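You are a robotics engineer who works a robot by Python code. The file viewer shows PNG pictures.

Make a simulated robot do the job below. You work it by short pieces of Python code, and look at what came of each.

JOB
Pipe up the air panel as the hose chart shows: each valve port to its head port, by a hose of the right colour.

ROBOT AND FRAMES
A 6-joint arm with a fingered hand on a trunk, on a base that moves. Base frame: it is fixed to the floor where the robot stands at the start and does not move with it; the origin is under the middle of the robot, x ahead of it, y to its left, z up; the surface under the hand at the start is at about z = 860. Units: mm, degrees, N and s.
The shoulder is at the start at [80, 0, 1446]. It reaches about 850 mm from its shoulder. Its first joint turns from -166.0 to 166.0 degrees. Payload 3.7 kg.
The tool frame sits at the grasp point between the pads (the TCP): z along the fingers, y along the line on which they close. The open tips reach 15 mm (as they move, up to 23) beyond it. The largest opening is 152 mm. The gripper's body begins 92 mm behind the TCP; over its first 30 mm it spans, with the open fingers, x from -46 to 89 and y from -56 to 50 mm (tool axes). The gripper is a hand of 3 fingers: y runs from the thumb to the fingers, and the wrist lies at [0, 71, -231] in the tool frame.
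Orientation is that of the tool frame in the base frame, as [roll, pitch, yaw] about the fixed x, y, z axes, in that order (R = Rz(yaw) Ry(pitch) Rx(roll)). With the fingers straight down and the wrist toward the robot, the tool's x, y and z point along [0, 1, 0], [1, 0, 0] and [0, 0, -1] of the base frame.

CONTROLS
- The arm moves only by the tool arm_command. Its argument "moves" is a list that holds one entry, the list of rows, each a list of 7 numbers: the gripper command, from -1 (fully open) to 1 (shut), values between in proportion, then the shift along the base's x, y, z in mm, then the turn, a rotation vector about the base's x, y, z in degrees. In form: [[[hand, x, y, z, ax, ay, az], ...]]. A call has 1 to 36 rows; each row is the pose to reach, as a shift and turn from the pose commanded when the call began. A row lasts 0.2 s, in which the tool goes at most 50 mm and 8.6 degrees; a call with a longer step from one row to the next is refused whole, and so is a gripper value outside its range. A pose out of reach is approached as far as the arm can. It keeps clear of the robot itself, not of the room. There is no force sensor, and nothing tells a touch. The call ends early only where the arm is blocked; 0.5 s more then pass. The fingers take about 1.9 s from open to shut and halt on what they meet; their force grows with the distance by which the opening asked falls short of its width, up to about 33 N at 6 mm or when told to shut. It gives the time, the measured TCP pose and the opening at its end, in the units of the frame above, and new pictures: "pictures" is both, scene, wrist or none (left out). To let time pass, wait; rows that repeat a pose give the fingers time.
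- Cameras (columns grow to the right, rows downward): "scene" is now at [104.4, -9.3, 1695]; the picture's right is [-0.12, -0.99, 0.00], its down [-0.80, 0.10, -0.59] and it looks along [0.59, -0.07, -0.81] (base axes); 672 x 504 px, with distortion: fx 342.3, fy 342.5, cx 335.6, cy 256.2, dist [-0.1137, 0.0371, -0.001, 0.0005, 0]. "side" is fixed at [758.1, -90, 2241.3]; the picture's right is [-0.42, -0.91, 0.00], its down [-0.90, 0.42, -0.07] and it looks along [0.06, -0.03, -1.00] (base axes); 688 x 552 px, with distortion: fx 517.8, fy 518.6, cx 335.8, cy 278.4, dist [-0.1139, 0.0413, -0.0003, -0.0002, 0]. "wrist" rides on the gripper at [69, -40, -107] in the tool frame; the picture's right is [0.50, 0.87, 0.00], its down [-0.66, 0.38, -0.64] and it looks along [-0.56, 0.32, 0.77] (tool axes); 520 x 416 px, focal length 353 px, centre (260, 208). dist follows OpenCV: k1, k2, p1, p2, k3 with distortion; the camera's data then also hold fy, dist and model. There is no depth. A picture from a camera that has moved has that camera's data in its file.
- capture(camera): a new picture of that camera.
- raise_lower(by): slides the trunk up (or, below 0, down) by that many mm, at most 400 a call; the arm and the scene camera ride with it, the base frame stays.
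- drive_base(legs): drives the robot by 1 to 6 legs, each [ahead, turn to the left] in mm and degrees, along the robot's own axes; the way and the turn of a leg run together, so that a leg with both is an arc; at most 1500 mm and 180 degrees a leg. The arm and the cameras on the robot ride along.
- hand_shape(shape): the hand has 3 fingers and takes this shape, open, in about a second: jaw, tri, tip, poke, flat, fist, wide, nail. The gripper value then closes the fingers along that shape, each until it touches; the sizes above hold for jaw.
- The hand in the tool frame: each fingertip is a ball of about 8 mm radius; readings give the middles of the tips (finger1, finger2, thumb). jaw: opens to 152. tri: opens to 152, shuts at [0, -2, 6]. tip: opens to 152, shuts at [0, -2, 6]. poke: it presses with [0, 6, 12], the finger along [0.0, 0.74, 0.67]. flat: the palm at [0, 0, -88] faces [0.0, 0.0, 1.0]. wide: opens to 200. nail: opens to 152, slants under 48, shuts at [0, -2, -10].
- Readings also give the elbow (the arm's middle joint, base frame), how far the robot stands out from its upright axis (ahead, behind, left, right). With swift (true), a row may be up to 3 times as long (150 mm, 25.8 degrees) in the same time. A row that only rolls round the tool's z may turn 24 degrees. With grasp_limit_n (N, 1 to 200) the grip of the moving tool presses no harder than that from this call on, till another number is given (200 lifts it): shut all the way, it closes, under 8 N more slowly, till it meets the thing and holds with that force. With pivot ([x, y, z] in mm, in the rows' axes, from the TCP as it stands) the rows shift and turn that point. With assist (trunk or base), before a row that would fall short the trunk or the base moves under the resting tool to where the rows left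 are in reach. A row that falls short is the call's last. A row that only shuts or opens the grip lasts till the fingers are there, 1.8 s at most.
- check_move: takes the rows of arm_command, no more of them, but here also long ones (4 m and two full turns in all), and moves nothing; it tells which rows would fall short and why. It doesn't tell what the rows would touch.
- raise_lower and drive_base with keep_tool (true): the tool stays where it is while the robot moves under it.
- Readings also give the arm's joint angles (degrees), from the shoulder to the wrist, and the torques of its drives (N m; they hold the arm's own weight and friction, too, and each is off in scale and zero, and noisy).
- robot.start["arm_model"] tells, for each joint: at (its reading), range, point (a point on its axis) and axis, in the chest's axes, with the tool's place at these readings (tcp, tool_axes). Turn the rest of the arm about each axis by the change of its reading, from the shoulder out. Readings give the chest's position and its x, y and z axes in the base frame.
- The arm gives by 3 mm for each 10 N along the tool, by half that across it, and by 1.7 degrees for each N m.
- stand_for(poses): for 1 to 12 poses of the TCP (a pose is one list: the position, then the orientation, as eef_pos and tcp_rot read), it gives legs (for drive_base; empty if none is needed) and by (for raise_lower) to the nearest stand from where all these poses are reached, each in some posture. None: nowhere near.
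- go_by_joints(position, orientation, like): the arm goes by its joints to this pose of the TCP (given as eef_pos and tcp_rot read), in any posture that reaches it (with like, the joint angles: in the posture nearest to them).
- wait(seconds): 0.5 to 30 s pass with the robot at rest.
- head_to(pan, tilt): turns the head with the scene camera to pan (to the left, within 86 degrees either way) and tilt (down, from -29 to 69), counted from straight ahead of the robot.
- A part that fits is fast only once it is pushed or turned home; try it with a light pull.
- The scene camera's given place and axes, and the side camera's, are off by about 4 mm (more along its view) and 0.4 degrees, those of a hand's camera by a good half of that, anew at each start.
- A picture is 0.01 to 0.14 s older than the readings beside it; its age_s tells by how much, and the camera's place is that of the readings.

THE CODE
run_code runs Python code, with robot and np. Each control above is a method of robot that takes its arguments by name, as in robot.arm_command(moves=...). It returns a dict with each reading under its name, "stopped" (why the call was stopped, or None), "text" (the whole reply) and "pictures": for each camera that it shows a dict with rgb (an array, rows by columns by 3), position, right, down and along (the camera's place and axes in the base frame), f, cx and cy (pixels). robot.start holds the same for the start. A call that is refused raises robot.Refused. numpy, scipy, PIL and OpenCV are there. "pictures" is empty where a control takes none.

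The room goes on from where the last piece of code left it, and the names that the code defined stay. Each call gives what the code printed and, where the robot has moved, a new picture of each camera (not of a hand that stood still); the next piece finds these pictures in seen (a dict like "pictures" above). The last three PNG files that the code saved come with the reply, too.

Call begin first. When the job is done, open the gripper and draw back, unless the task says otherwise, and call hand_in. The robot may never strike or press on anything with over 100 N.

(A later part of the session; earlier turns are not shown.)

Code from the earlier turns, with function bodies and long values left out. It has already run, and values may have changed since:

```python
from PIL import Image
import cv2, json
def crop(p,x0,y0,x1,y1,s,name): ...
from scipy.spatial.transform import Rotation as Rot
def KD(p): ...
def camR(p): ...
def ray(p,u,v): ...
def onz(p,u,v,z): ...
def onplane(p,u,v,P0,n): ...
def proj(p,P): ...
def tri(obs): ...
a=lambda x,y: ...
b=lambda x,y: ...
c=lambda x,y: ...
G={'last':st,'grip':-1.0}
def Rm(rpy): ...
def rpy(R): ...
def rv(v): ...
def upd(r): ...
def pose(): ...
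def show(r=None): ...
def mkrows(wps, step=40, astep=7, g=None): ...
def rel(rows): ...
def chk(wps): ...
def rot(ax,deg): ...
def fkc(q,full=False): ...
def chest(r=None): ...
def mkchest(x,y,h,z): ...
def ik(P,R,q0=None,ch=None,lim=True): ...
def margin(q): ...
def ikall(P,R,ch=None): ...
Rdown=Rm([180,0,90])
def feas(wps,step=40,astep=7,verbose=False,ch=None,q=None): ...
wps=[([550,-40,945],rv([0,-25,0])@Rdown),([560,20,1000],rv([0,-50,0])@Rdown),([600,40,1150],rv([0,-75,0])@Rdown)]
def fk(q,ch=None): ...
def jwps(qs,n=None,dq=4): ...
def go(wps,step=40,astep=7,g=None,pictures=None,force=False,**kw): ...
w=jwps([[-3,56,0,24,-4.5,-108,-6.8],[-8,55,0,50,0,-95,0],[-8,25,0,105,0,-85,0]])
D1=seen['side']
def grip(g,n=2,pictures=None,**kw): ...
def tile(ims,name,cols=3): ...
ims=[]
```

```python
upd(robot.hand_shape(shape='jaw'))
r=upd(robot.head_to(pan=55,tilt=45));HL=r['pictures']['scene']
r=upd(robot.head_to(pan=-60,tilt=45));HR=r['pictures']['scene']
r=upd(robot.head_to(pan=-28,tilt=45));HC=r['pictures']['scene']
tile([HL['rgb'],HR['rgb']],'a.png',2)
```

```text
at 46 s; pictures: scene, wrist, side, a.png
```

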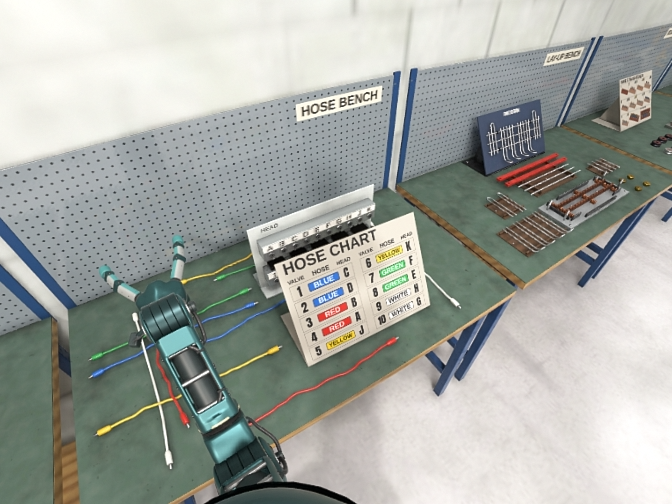

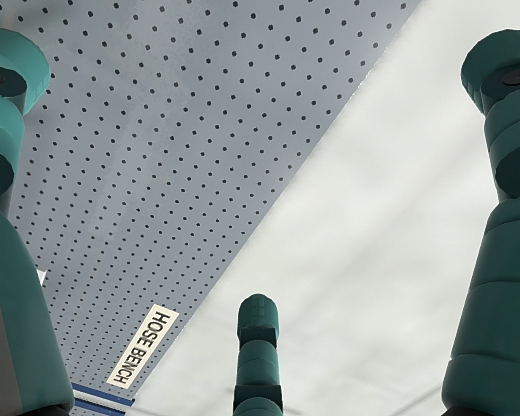

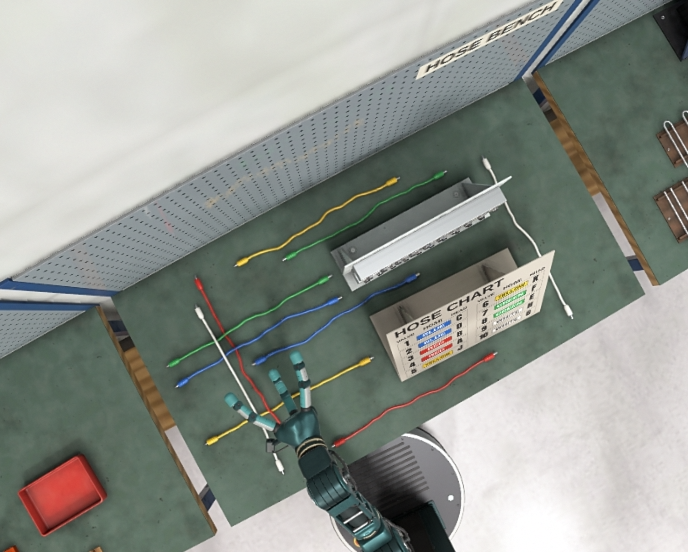

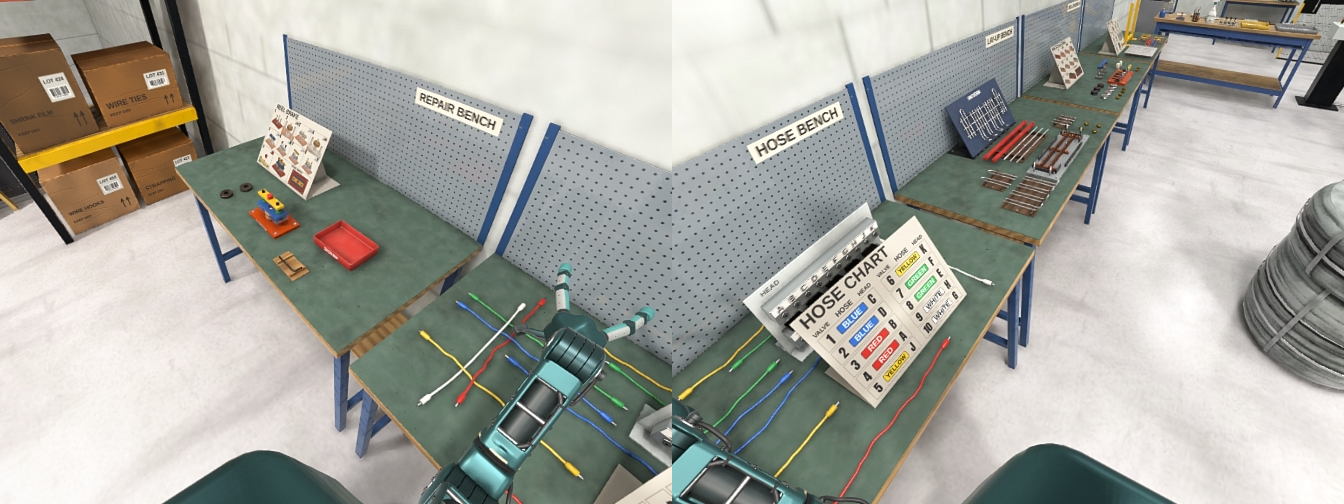

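```python
p=seen['wrist'];P,R=pose()
CP=R.T@(p['position']-P);CRt=R.T@camR(p)
print(CP.tolist(),np.round(CRt,3).tolist())
CP=np.array([69.2,-39.9,-107.]) if np.linalg.norm(CP-[69,-40,-107])>3 else CP
def toolfromcam(C,target,roll):
    al=np.array(target,float)-np.array(C,float);al/=np.linalg.norm(al)
    r_=np.cross(al,[0,0,1.]) if abs(al[2])<0.98 else np.cross(al,[1.,0,0]);r_/=np.linalg.norm(r_);d_=np.cross(al,r_)
    Rc=np.array([r_,d_,al]).T@rv([0,0,roll]);R=Rc@CRt.T
    return np.array(C)-R@CP,R
for roll in range(-180,180,30):
    Pt,Rt=toolfromcam([640,50,1080],[790,-250,960],roll)
    print(roll,Pt,Rt[:,2].round(2).tolist(),[ (s.round().tolist(),round(margin(s))) for s in ikall(Pt,Rt)])
```

```text
[69.41903743674868, -40.37147303265896, -107.57472475692677] [[0.501, -0.663, -0.557], [0.866, 0.384, 0.321], [0.001, -0.643, 0.766]]
-180 [ 695.5  -60.5 1027.7] [0.23, -0.45, -0.86] []
-150 [ 699.1  -59.1 1028.8] [0.53, -0.33, -0.78] [([-0.0, 51.0, 0.0, 46.0, -5.0, -101.0, 23.0], 14)]
-120 [ 701.9  -58.8 1031.5] [0.77, -0.3, -0.56] [([3.0, 32.0, 0.0, 75.0, 7.0, -86.0, 33.0], 29)]
-90 [ 703.3  -59.6 1035.1] [0.9, -0.36, -0.26] [([4.0, 20.0, 0.0, 80.0, -164.0, 52.0, -141.0], 0), ([4.0, 20.0, 0.0, 80.0, 16.0, -52.0, 39.0], 63)]
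-60 [ 702.8  -61.2 1038.7] [0.87, -0.49, 0.05] [([0.0, 17.0, 0.0, 64.0, -124.0, 9.0, -168.0], 4), ([0.0, 17.0, 0.0, 64.0, 56.0, -9.0, 12.0], 62)]
-30 [ 700.6  -63.3 1041.2] [0.69, -0.67, 0.27] []
0 [ 697.3  -65.3 1042. ] [0.42, -0.84, 0.35] []
30 [ 693.8  -66.6 1040.9] [0.12, -0.96, 0.27] []
60 [ 691.   -66.9 1038.2] [-0.13, -0.99, 0.04] []
90 [ 689.6  -66.2 1034.6] [-0.25, -0.93, -0.26] []
120 [ 690.1  -64.5 1031. ] [-0.22, -0.8, -0.56] []
150 [ 692.2  -62.4 1028.5] [-0.05, -0.62, -0.78] []
at 46 s; pictures: none, as the robot has not moved
```

```python
Pt,Rt=toolfromcam([630,100,1080],[770,-250,990],-115)
print(Pt,feas([(Pt,Rt)]))
r=go([(Pt,Rt)],pictures='wrist');show()
W1=r['pictures']['wrist']
def upright(p,s=2,name=None,up=(0,0,1)):
    Rc=camR(p);u=Rc.T@np.array(up,float);ang=np.degrees(np.arctan2(u[0],-u[1]))
    im=Image.fromarray(p['rgb']).resize((p['rgb'].shape[1]*s,p['rgb'].shape[0]*s),Image.BICUBIC).rotate(ang,Image.BICUBIC,expand=True)
    if name: im.save(name)
    return np.array(im)
_=upright(W1,2,'a.png')
```

```text
[ 684.7  -17.8 1046. ] {'margin': 30.8, 'err': 0.0, 'maxjump': 6.3, 'q': array([ -5.9,  25.8,   0. ,  83.4,  -3.1, -81.3,  45.6])}
t 47.7 pos [685.6, -19.3, 1045.7] rot [117.8, -17.1, 53.6] w 108.8 q [-5.6, 26.0, 0.0, 83.3, -2.9, -81.7, 45.1] base [5.2, -2.5, 0.0] chestz 1446.7
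at 48 s; pictures: scene, wrist, side, a.png
```

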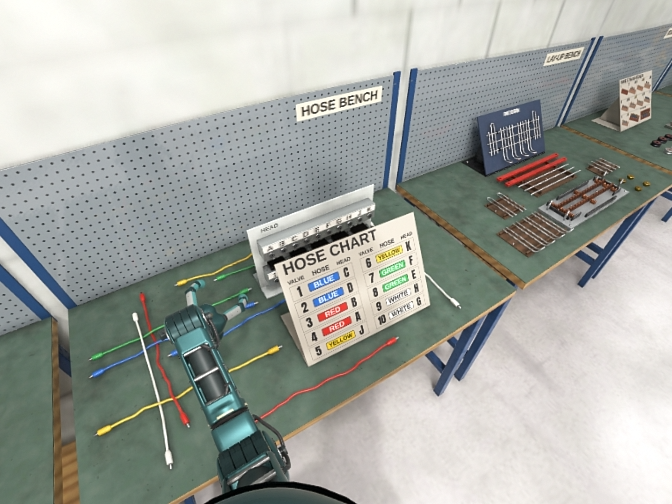

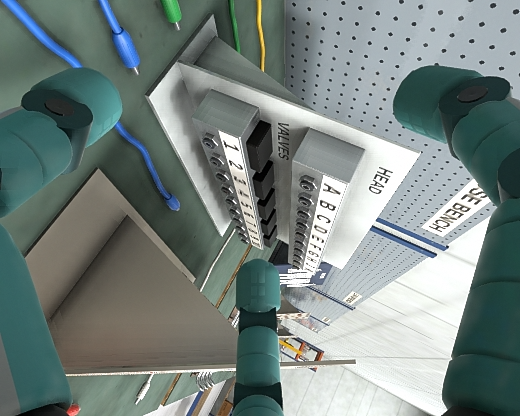

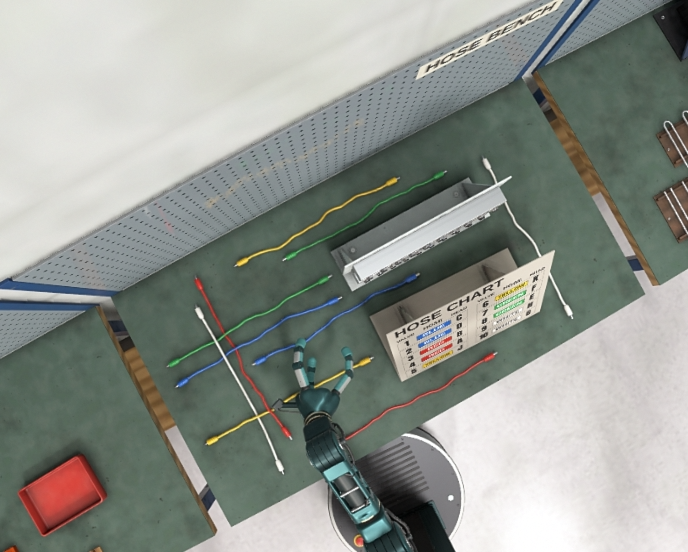

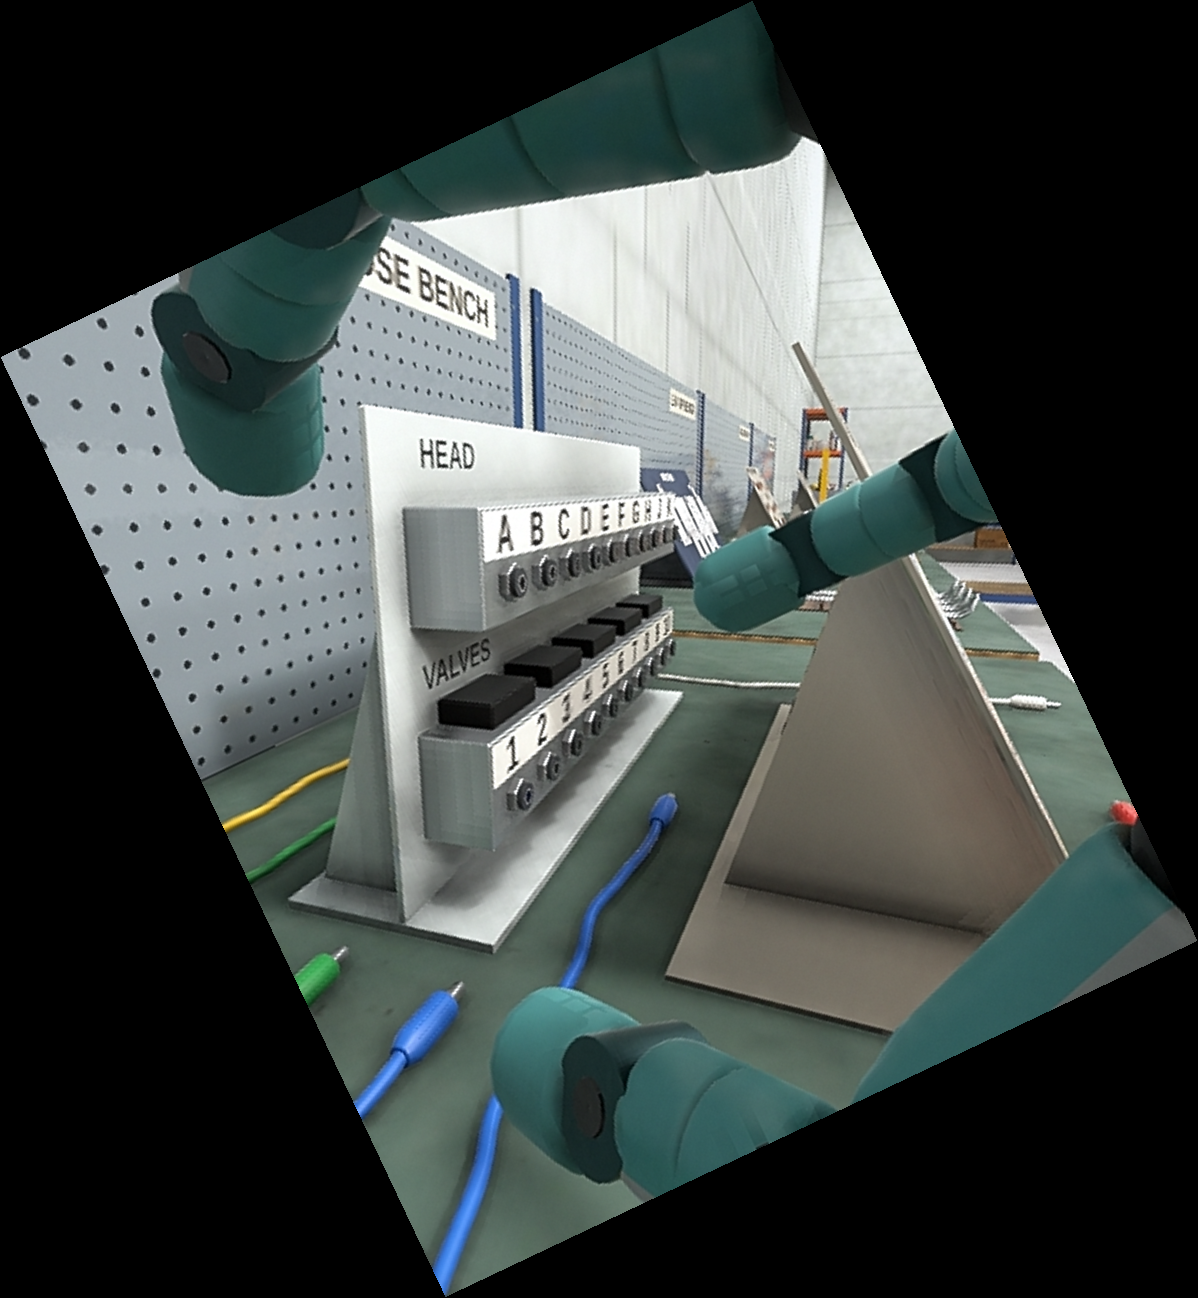

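```python
from PIL import ImageDraw
def ortho(p,x0,x1,y0,y1,res=2,z=860,grid=100):
    xs=np.arange(x1,x0,-res);ys=np.arange(y1,y0,-res)
    X,Y=np.meshgrid(xs,ys,indexing='ij');Pw=np.stack([X,Y,np.full_like(X,z)],-1).reshape(-1,3).astype(float)
    Q=(Pw-p['position'])@camR(p);K,D=KD(p)
    x=Q[:,0]/Q[:,2];y=Q[:,1]/Q[:,2];r2=x*x+y*y;k=1+D[0]*r2+D[1]*r2*r2+D[4]*r2**3
    xd=x*k+2*D[2]*x*y+D[3]*(r2+2*x*x);yd=y*k+D[2]*(r2+2*y*y)+2*D[3]*x*y
    u=(K[0,0]*xd+K[0,2]);v=(K[1,1]*yd+K[1,2]);u[Q[:,2]<1]=-10
    im=cv2.remap(p['rgb'],u.reshape(X.shape).astype(np.float32),v.reshape(X.shape).astype(np.float32),cv2.INTER_CUBIC)
    if grid:
        I=Image.fromarray(im);d=ImageDraw.Draw(I,'RGBA')
        for gx in np.arange(np.ceil(x0/grid)*grid,x1,grid):
            d.line([(0,(x1-gx)/res),(I.width,(x1-gx)/res)],fill=(255,255,0,60));d.text((2,(x1-gx)/res),str(int(gx)),fill=(255,255,0,255))
        for gy in np.arange(np.ceil(y0/grid)*grid,y1,grid):
            d.line([((y1-gy)/res,0),((y1-gy)/res,I.height)],fill=(255,255,0,60));d.text(((y1-gy)/res+2,2),str(int(gy)),fill=(255,255,0,255))
        im=np.array(I)
    return im
tile([ortho(HL,250,1200,200,1400),ortho(HR,250,1200,-1500,-300)],'a.png',2)
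tile([ortho(D1,250,1200,-1150,950,1.5)],'b.png',1)
```

```text
at 48 s; pictures: a.png, b.png
```

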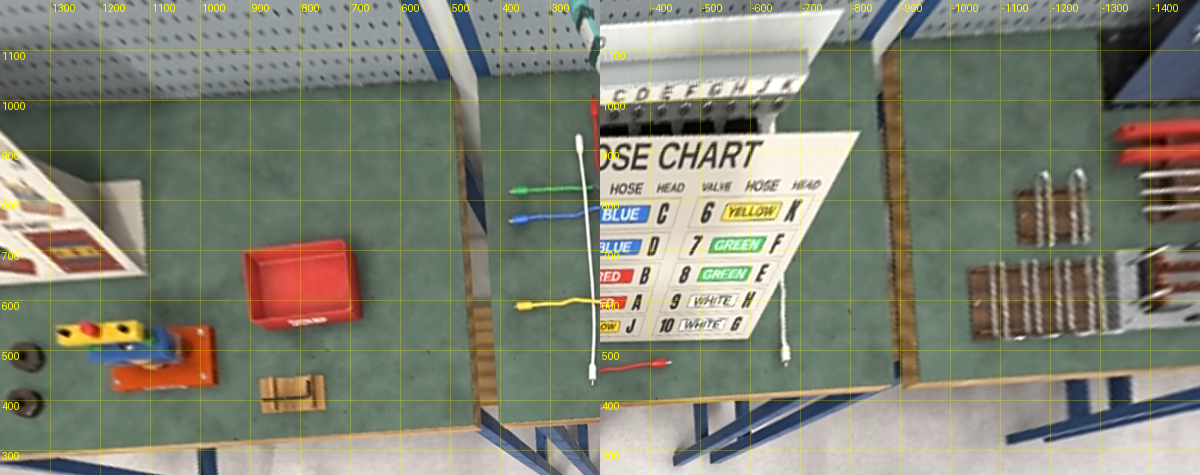

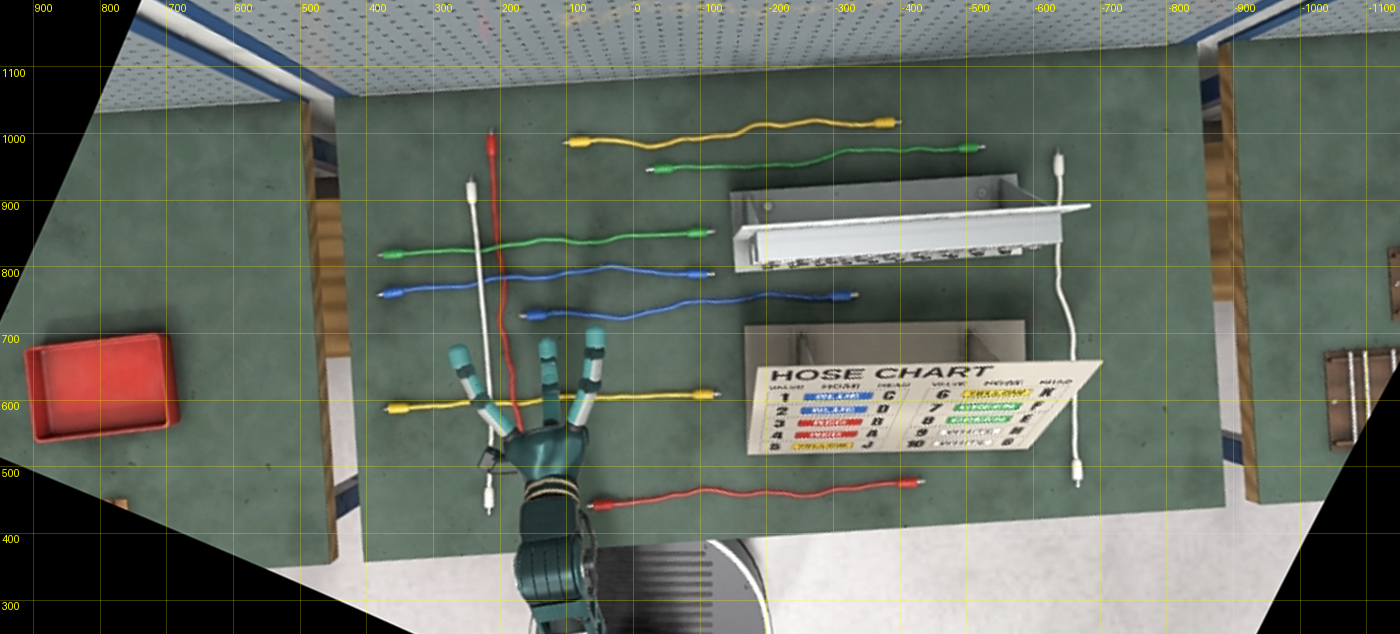

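```python
def shape(s):
    r=upd(robot.hand_shape(shape=s));G['grip']=-1.0;return r
for q in ([0,20,0,135,0,-95,0],[0,10,0,145,0,-100,0],[0,25,0,140,0,-110,0]):
    P,R=fk(np.array(q,float));print(q,P,rpy(R))
Rthumbfar=Rm([180,0,-90])
for bx,by in [(100,-560),(130,-560),(100,-650),(150,-600)]:
  for cz in (1446,1350):
    ch=mkchest(bx,by,0,cz);print(bx,by,cz)
    for n,P,R in [('pick',[654,-380,1085],rv([0,10,0])@Rthumbfar),('lift',[575,-380,1180],rv([0,0,0])@Rthumbfar),('mid',[560,-850,1180],rv([0,0,-60])@Rthumbfar),('over',[680,-800,1180],rv([0,0,-90])@Rthumbfar),('drop',[680,-880,1085],rv([0,0,-90])@rv([0,10,0])@Rthumbfar)]:
        print('  ',n,[(s.round().astype(int).tolist(),round(margin(s))) for s in ikall(P,R,ch)])
```

```text
[0, 20, 0, 135, 0, -95, 0] [ 611.4   -1.  1331. ] [80.  0. 90.]
[0, 10, 0, 145, 0, -100, 0] [ 552.    -1.  1288.9] [85.  0. 90.]
[0, 25, 0, 140, 0, -110, 0] [ 593.5   -1.  1345.8] [85.  0. 90.]
100 -560 1446
   pick [([-22, 39, 0, 85, -11, -96, -162], 10)]
   lift []
   mid [([34, 40, 0, 108, -18, -110, -165], 5)]
   over [([19, 55, 0, 73, -40, -108, -128], 7)]
   drop [([30, 61, 0, 40, -26, -85, -122], 30)]
100 -560 1350
   pick [([-22, 49, 0, 90, -12, -110, -165], 5)]
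   lift []
   mid []
   over []
   drop [([30, 66, 0, 49, -26, -98, -128], 17)]
130 -560 1446
   pick [([-23, 35, 0, 94, -12, -101, -162], 10)]
   lift []
   mid [([36, 37, 0, 115, -17, -114, -168], 1)]
   over [([20, 50, 0, 83, -41, -112, -133], 3)]
   drop [([32, 53, 0, 56, -25, -92, -127], 23)]
130 -560 1350
   pick [([-23, 45, 0, 98, -13, -115, -165], 0)]
   lift []
   mid []
   over []
   drop [([32, 60, 0, 63, -26, -105, -132], 10)]
100 -650 1446
   pick [([-31, 46, 0, 71, -15, -91, -152], 20)]
   lift [([-40, 41, 0, 106, -26, -112, -158], 3)]
   mid []
   over []
   drop [([22, 50, 0, 63, -28, -100, -120], 15)]
100 -650 1350
   pick [([-31, 55, 0, 76, -16, -104, -156], 11)]
   lift []
   mid []
   over []
   drop [([22, 58, 0, 69, -30, -111, -127], 4)]
150 -600 1446
   pick [([-29, 35, 0, 94, -14, -102, -157], 13)]
   lift []
   mid []
   over []
   drop [([29, 45, 0, 73, -26, -101, -128], 14)]
150 -600 1350
   pick []
   lift []
   mid []
   over []
   drop [([29, 54, 0, 78, -28, -113, -135], 2)]
at 48 s; pictures: none, as the robot has not moved
```

```python
G['grip']=-1.0
q=np.array(G['last']['joint angles'])
r=go(jwps([[-8,25,0,110,0,-85,20],[0,20,0,135,0,-95,0]]),g=-1);show()
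r=upd(robot.head_to(pan=70,tilt=50))
r=upd(robot.drive_base(legs=[[0,-80],[480,0],[0,-6.5]]));print(r['text'])
```

```text
t 53.2 pos [610.6, 0.1, 1330.9] rot [79.8, -0.3, 90.0] w 151.2 q [0.2, 20.0, 0.0, 135.2, 0.3, -94.9, 0.2] base [5.2, -2.5, 0.0] chestz 1446.6
t: 62.5
eef_pos: [114.1, -1078.6, 1330.5]
tcp_rot: [79.7, -0.3, 3.4]
grip_width: 151.2
shape: jaw
fingertips: [[73.5, 41.6, 6.1], [-72.7, 41.9, 6.3], [-0.5, -84.2, 7.6]]
joint angles: [0.1, 19.9, 0.0, 135.2, 0.3, -94.9, 0.2]
joint torques: [-1.47, 9.08, 1.43, 2.34, -0.08, 1.28, 0.28]
elbow: [92.2, -698.4, 1137.3]
trunk travel left (down, up): [-806.0, 34.0]
robot x, y, heading: [80.4, -469.1, -86.6]
stands out: [640.0, 268.0, 304.0, 304.0]
chest position: [80.9, -468.2, 1446.3]
chest axes: [[0.055, -0.9985, 0.0008], [0.9985, 0.055, -0.0008], [0.0008, 0.0008, 1.0]]
head pan, tilt: [70.0, 50.1]
at 62 s; pictures: scene, wrist, side
```

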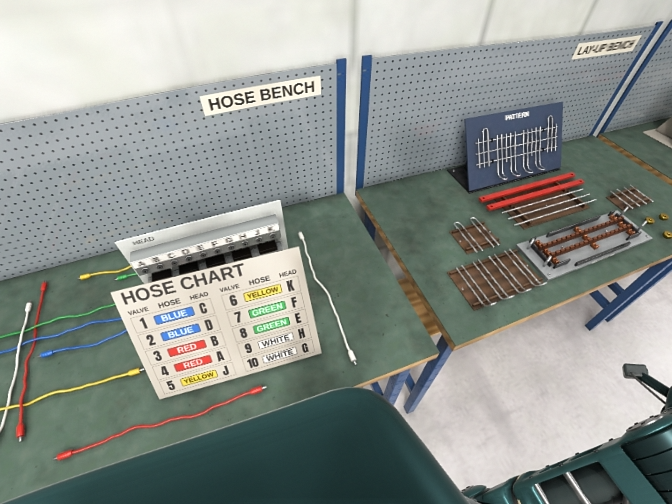

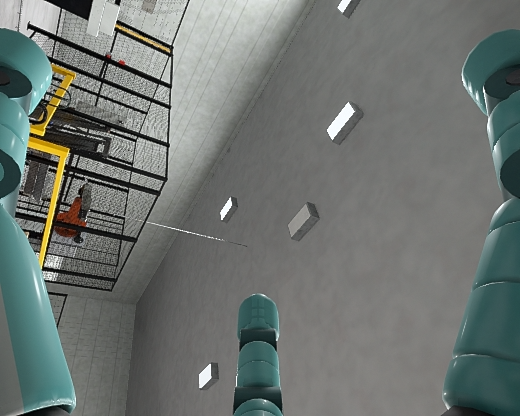

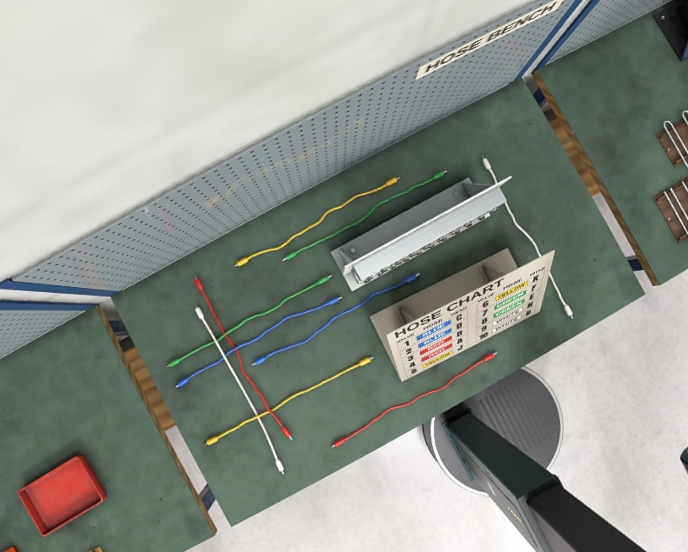

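```python
S2=seen['scene']
# refine chart corners with three views
crop(S2,100,190,340,410,5,'a.png')
def chartR(yaw,tilt): return rv([0,0,yaw])@rv([0,tilt,0])@Rthumbfar
for n,P,R in [('pre',[665,-380,1150],chartR(1,5)),('pick',[654,-380,1085],chartR(1,5)),('arc',[575,-380,1116],chartR(1,-10)),('lift',[575,-380,1170],chartR(1,-10))]:
    print('  ',n,[(s.round().astype(int).tolist(),round(margin(s))) for s in ikall(P,R)])
for bx,by,h in [(110,-870,-86.5),(110,-950,-86.5),(110,-780,-86.5),(100,-900,-120)]:
    ch=mkchest(bx,by,h,1446);print(bx,by,h)
    for n,P,R in [('rot',[600,-820,1170],chartR(-45,-10)),('over',[670,-790,1170],chartR(-86,-10)),('arc',[670,-790,1116],chartR(-86,-10)),('drop',[675,-870,1085],chartR(-86,5)),('up',[675,-880,1150],chartR(-86,5))]:
        print('  ',n,[(s.round().astype(int).tolist(),round(margin(s))) for s in ikall(P,R,ch)])
```

```text
pre [([-104, 58, 0, 60, -9, -84, -165], 7)]
   pick [([-105, 51, 0, 60, -10, -77, -164], 8)]
   arc [([-110, 31, 0, 104, -17, -87, -164], 8)]
   lift [([-110, 37, 0, 107, -17, -96, -167], 5)]
110 -870 -86.5
   rot [([-113, 42, 0, 95, -50, -108, -137], 7)]
   over []
   arc []
   drop [([-100, 58, 0, 45, -36, -106, -90], 9)]
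   up [([-99, 61, 0, 53, -38, -114, -98], 1)]
110 -950 -86.5
   rot [([-122, 48, 0, 83, -53, -108, -128], 7)]
   over []
   arc []
   drop [([-107, 72, 0, 14, -34, -96, -74], 12)]
   up [([-106, 68, 0, 37, -36, -111, -86], 4)]
110 -780 -86.5
   rot [([-103, 38, 0, 105, -44, -107, -146], 8)]
   over [([-105, 63, 0, 49, -55, -114, -99], 1)]
   arc [([-105, 60, 0, 43, -52, -109, -91], 6)]
   drop [([-91, 54, 0, 53, -36, -104, -100], 11)]
   up [([-90, 58, 0, 59, -38, -112, -107], 3)]
100 -900 -120
   rot [([-146, 50, 0, 77, -48, -101, -130], 14)]
   over []
   arc []
   drop []
   up []
at 62 s; pictures: a.png
```

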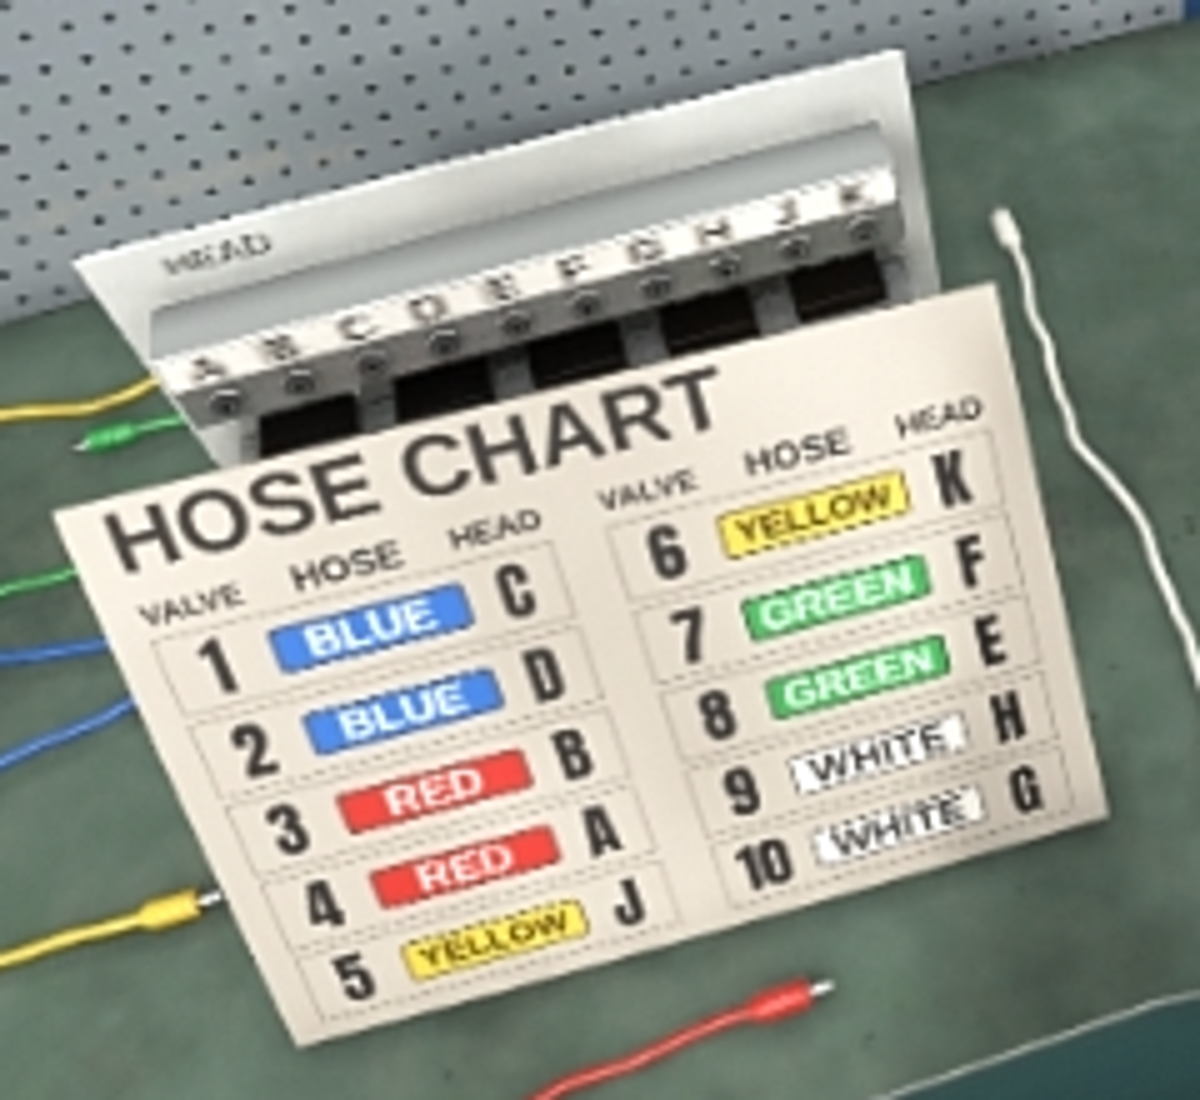

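```python
e=lambda x,y:(S2,100+x/5-.5,190+y/5-.5)
CH0={}
for n,A,B,E in [('TL',(220,368),(346,817),(53,511)),('TR',(1014,292),(1020,480),(997,284)),('BL',(236,905),(411,1006),(300,1048)),('BR',(938,803),(958,726),(1109,817))]:
    X,res=tri([a(*A),b(*B),e(*E)]);CH0[n]=X;print(n,X,res)
upd(robot.raise_lower(by=30))
upd(robot.drive_base(legs=[[50,0]]));show()
for n,P,R in [('pre',[665,-380,1150],chartR(1,5)),('pick',[654,-380,1085],chartR(1,8)),('arc',[575,-380,1116],chartR(1,0)),('lift',[575,-380,1170],chartR(1,0))]:
    print('  ',n,[(s.round().astype(int).tolist(),round(margin(s))) for s in ikall(P,R)])
for bx,by,h in [(105,-870,-86.5),(105,-780,-86.5)]:
    ch=mkchest(bx,by,h,1476);print(bx,by,h)
    for n,P,R in [('rot',[600,-790,1170],chartR(-45,0)),('over',[670,-770,1160],chartR(-86,0)),('arc',[670,-770,1116],chartR(-86,0)),('drop',[675,-850,1085],chartR(-86,8)),('up',[675,-860,1150],chartR(-86,8))]:
        print('  ',n,[(s.round().astype(int).tolist(),round(margin(s))) for s in ikall(P,R,ch)])
```

```text
TL [ 670.8 -170.7 1114.2] [1.  1.6 1.4]
TR [ 678.2 -591.2 1115.7] [1.4 0.6 1.2]
BL [ 518.7 -174.8  854.2] [1.2 1.7 1.7]
BR [ 527.2 -594.   856.7] [1.2 2.3 1.3]
t 65.0 pos [116.5, -1134.6, 1358.6] rot [79.9, -0.4, 3.1] w 151.2 q [0.1, 19.9, 0.0, 135.2, 0.4, -94.9, 0.2] base [83.1, -519.5, -86.7] chestz 1475.2
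   pre [([-110, 60, 0, 49, -13, -76, -159], 13)]
   pick [([-110, 59, 0, 38, -13, -67, -156], 16)]
   arc [([-115, 38, 0, 87, -17, -88, -158], 14)]
   lift [([-115, 43, 0, 90, -17, -96, -160], 12)]
105 -870 -86.5
   rot [([-112, 45, 0, 86, -40, -109, -130], 6)]
   over []
   arc []
   drop [([-100, 61, 0, 33, -32, -98, -84], 17)]
   up [([-99, 61, 0, 46, -34, -109, -92], 6)]
105 -780 -86.5
   rot [([-102, 40, 0, 95, -36, -109, -140], 6)]
   over [([-103, 62, 0, 45, -42, -111, -92], 4)]
   arc [([-103, 60, 0, 39, -41, -105, -87], 10)]
   drop [([-91, 55, 0, 45, -32, -99, -95], 16)]
   up [([-90, 58, 0, 54, -34, -108, -102], 7)]
at 65 s; pictures: scene, wrist, side
```

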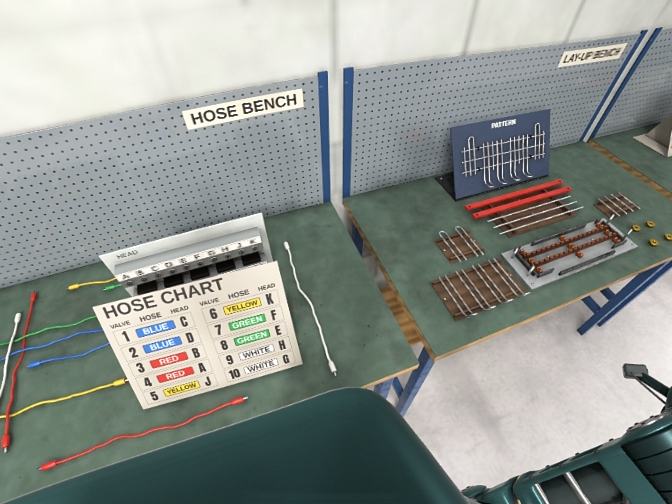

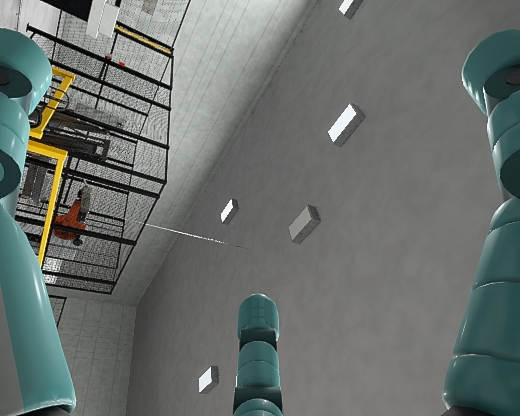

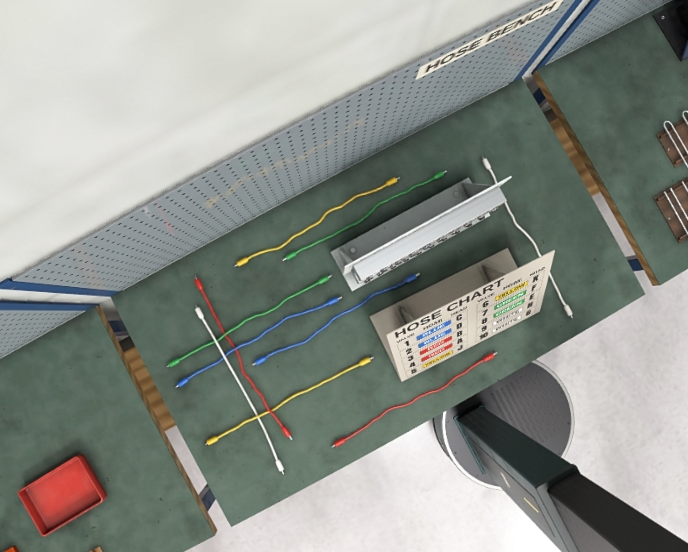

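```python
qpre,e_=ik([672,-381,1215],chartR(1,5),[-110,60,0,60,-13,-90,-159]);print(qpre,e_)
q1=qpre.copy();q1[0]=-10
w=jwps([q1,qpre],dq=6)
print(np.array([x[0] for x in w])[::4])
print(robot.check_move(moves=[rel(mkrows(w[::3]+[w[-1]],1e4,170))])['text'])
```

```text
[-109.4   66.4    0.    48.9  -12.4  -82.4 -160.4] 0.0004361920650704469
[[  129.3 -1147.2  1354.5]
 [  177.  -1191.7  1332. ]
 [  217.6 -1220.4  1300.6]
 [  244.7 -1233.5  1266.1]
 [  254.7 -1233.9  1235.3]
 [  247.1 -1227.1  1214.9]
 [  225.4 -1219.1  1209.2]
 [  332.9 -1178.8  1212.7]
 [  541.2 -1034.   1213.1]
 [  674.8  -818.5  1213.7]
 [  711.9  -567.6  1214.5]]
would fall short: row 11, 12, 13, 14, 15, 16 (row 11: joint 6 at its end (1 is at the shoulder); short by 21.0 mm and 37.0 degrees; another posture of the arm reaches the last pose; with assist the robot looks for a place from which the rows are in reach)
fingertips at the last pose, as now bent (base frame): [[631.0, -451.0, 1215.0], [628.0, -305.0, 1215.0], [755.0, -376.0, 1203.0]]
at 65 s; pictures: scene, wrist, side
```

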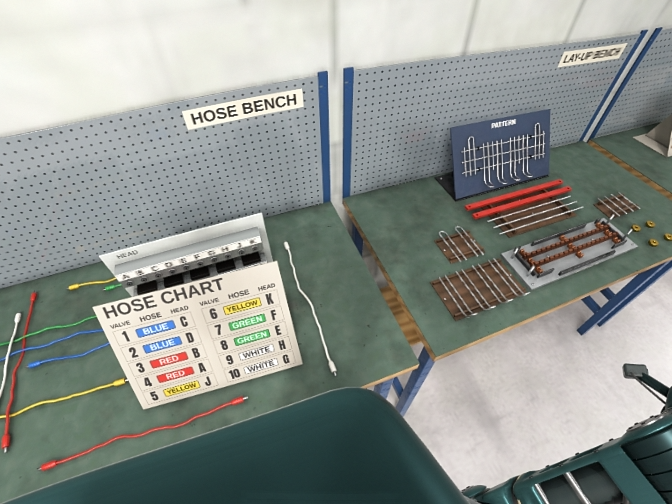

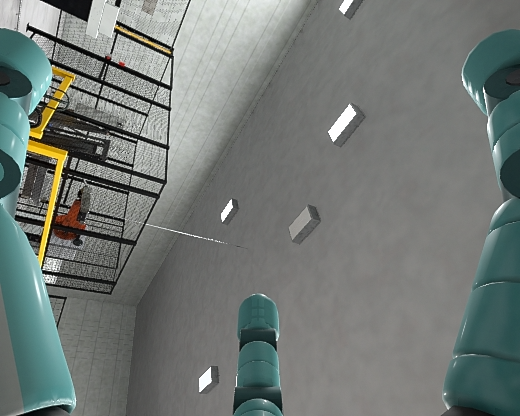

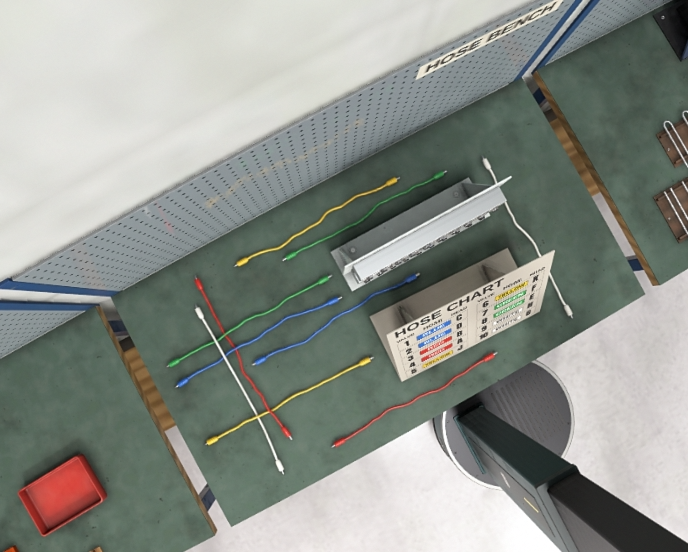

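```python
def go(wps,step=40,astep=7,g=None,pictures=None,force=False,**kw):
    f=feas(wps,step,astep)
    if f['err']>3 and not force:
        raise Exception('infeasible %s'%f)
    rows=mkrows(wps,step,astep,g)
    while rows:
        R0=pose()[1];n=0
        while n<min(34,len(rows)) and np.degrees(Rot.from_matrix(rows[n][2]@R0.T).magnitude())<140: n+=1
        ch,rows=rows[:n],rows[n:]
        k=dict(kw)
        if pictures and not rows: k['pictures']=pictures
        r=upd(robot.arm_command(moves=[rel(ch)],**k)); G['grip']=ch[-1][0]
        if r.get('stopped') or 'out of reach' in r['text']:
            print([l for l in r['text'].split('\n') if 'reach' in l or 'block' in l]); G['fail']=True
            raise Exception('move failed')
    G['fail']=False
    return r
r=go(jwps([q1],dq=6),step=45,astep=8,g=0.0);show()
w=jwps([qpre],dq=4)
print(robot.check_move(moves=[rel(mkrows(w,1e4,170))])['text'])
```

```text
t 71.2 pos [210.0, -1216.6, 1211.6] rot [174.9, -0.1, 171.4] w 75.4 q [-9.9, 67.2, 0.0, 46.5, -12.5, -81.1, -160.1] base [83.1, -519.3, -86.7] chestz 1475.1
every row is in reach
fingertips at the last pose, as now bent (base frame): [[649.0, -418.0, 1212.0], [647.0, -338.0, 1212.0], [717.0, -376.0, 1206.0]]
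at 71 s; pictures: scene, wrist, side
```

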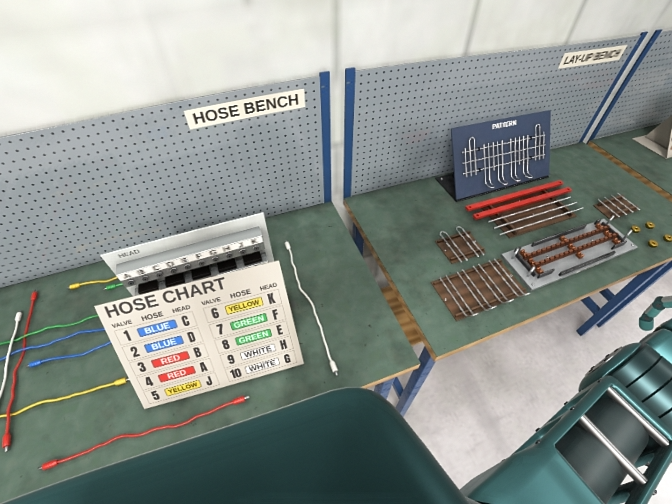

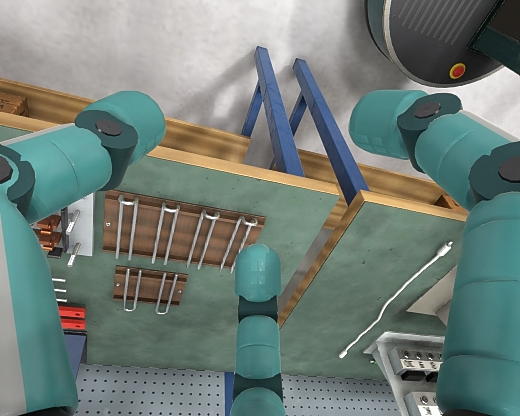

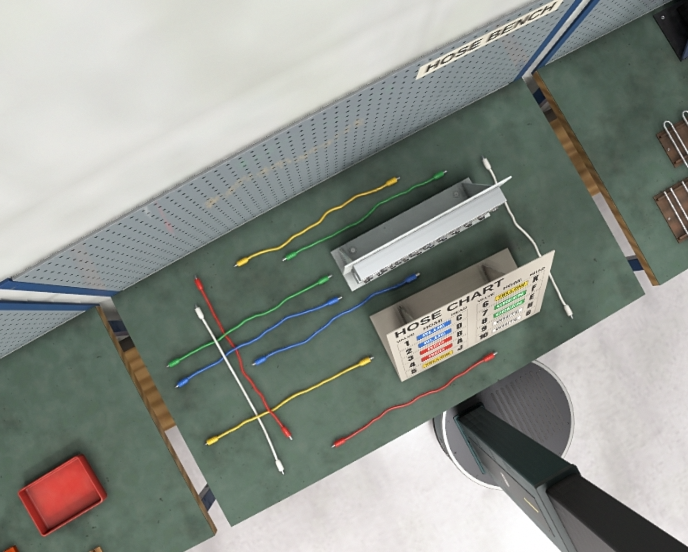

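```python
r=go(jwps([qpre],dq=4),step=48,astep=8);show()
r=go([([672,-381,1170],chartR(1,8))],pictures='wrist');show()
def draw(p,polys,s=2,name=None,pts=(),box=None):
    I=Image.fromarray(p['rgb']).resize((p['rgb'].shape[1]*s,p['rgb'].shape[0]*s),Image.BICUBIC);d=ImageDraw.Draw(I)
    for pl in polys:
        uv=(proj(p,pl)+.5)*s;d.line([tuple(x) for x in uv],fill=(255,0,255),width=1)
    for P in pts:
        u,v=(proj(p,P)[0]+.5)*s;d.line([(u-6,v),(u+6,v)],fill=(255,0,255));d.line([(u,v-6),(u,v+6)],fill=(255,0,255))
    if box is not None: I=I.crop(tuple(int(x*s) for x in box))
    if name:I.save(name)
    return np.array(I)
_=draw(r['pictures']['wrist'],[np.linspace(CH0['TL'],CH0['TR'],20)[4:14]],2,'a.png',pts=[(CH0['TL']+CH0['TR'])/2])
```

```text
t 76.8 pos [671.3, -377.2, 1214.5] rot [174.9, -0.3, -88.9] w 75.4 q [-109.6, 66.2, 0.0, 49.3, -12.6, -82.7, -160.5] base [83.1, -519.3, -86.7] chestz 1475.1
t 77.7 pos [670.7, -380.9, 1171.6] rot [172.1, 0.3, -88.9] w 75.4 q [-108.6, 66.1, 0.0, 40.3, -10.9, -76.1, -159.5] base [83.1, -519.3, -86.7] chestz 1475.1
at 78 s; pictures: scene, wrist, side, a.png
```

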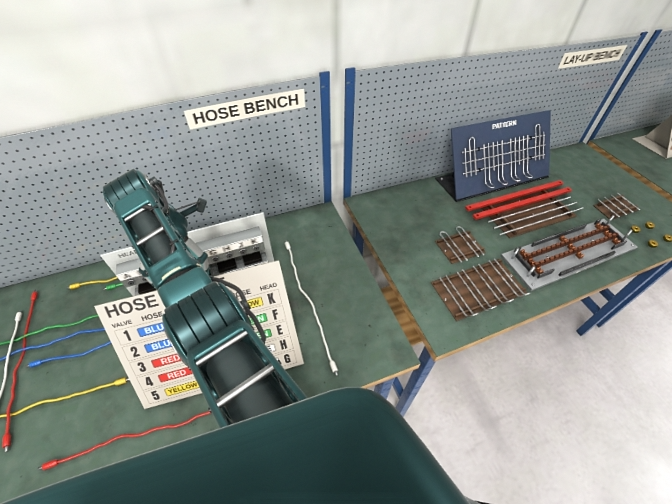

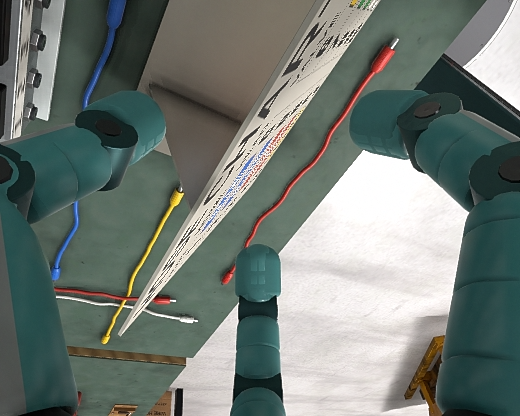

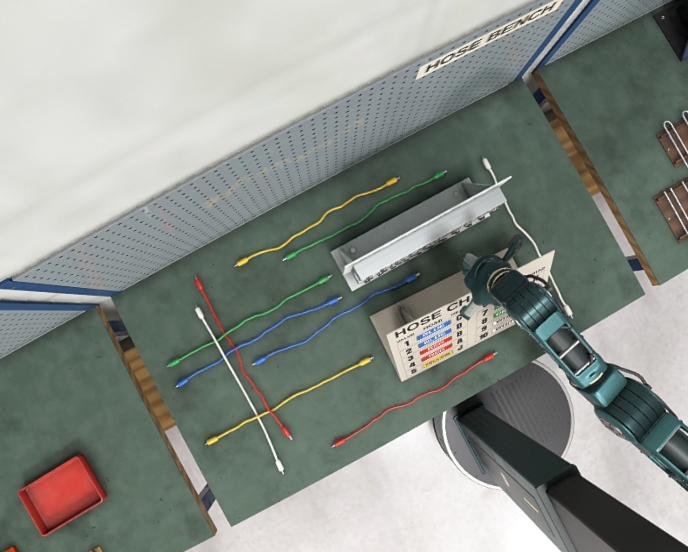

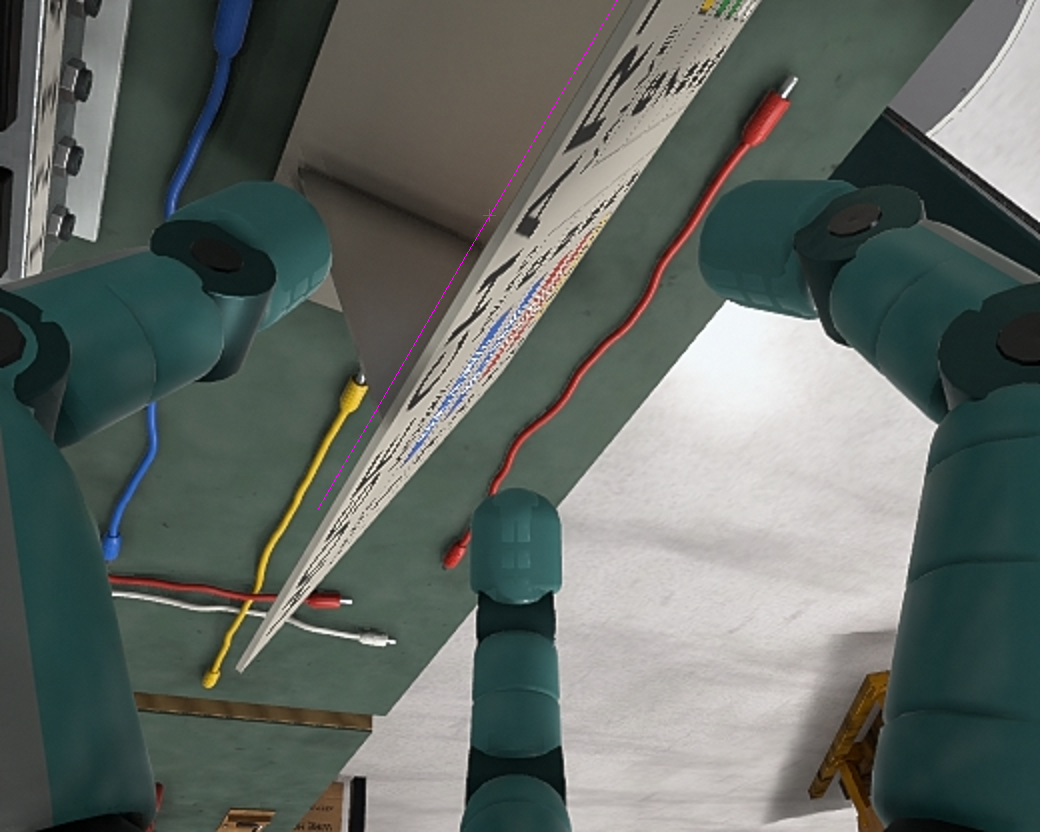

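```python
r=go([([666,-381,1122],chartR(1,10)),([645,-381,1085],chartR(1,10))],step=15,pictures='wrist');show();Wa=r['pictures']['wrist']
r=grip(1,3,'wrist',grasp_limit_n=8);show();print(r['fingertips'],r['joint torques']);Wb=r['pictures']['wrist']
r=go([([637,-381,1090],chartR(1,8))],step=2.5,pictures='wrist');show();print(r['fingertips'],r['joint torques']);Wc=r['pictures']['wrist']
tile([Wa['rgb'],Wb['rgb'],Wc['rgb']],'a.png',3)
```

```text
t 79.6 pos [646.4, -380.3, 1084.9] rot [170.0, 0.0, -89.2] w 75.4 q [-109.3, 58.2, 0.0, 39.1, -11.5, -69.3, -156.9] base [83.1, -519.3, -86.7] chestz 1475.1
t 82.9 pos [645.5, -381.6, 1084.8] rot [169.9, 0.0, -89.2] w 0.5 q [-109.3, 58.5, 0.0, 38.6, -11.3, -69.3, -157.0] base [83.1, -519.3, -86.7] chestz 1476.2
[[10.5, 5.9, 8.7], [-11.6, 6.2, 8.8], [-0.7, -12.0, 8.3]] [-0.38, 16.06, 1.38, 2.76, -0.33, 1.02, 0.07]
t 84.0 pos [638.2, -381.2, 1089.2] rot [172.1, -0.2, -88.8] w 0.9 q [-110.1, 53.4, 0.0, 50.2, -12.2, -73.9, -157.6] base [83.1, -519.3, -86.7] chestz 1475.8
[[5.8, 3.6, 4.4], [-6.5, 3.4, 6.1], [0.1, -13.3, 7.9]] [-1.0, 17.06, 1.01, 3.37, -0.03, 0.75, 0.29]
at 84 s; pictures: scene, wrist, side, a.png
```

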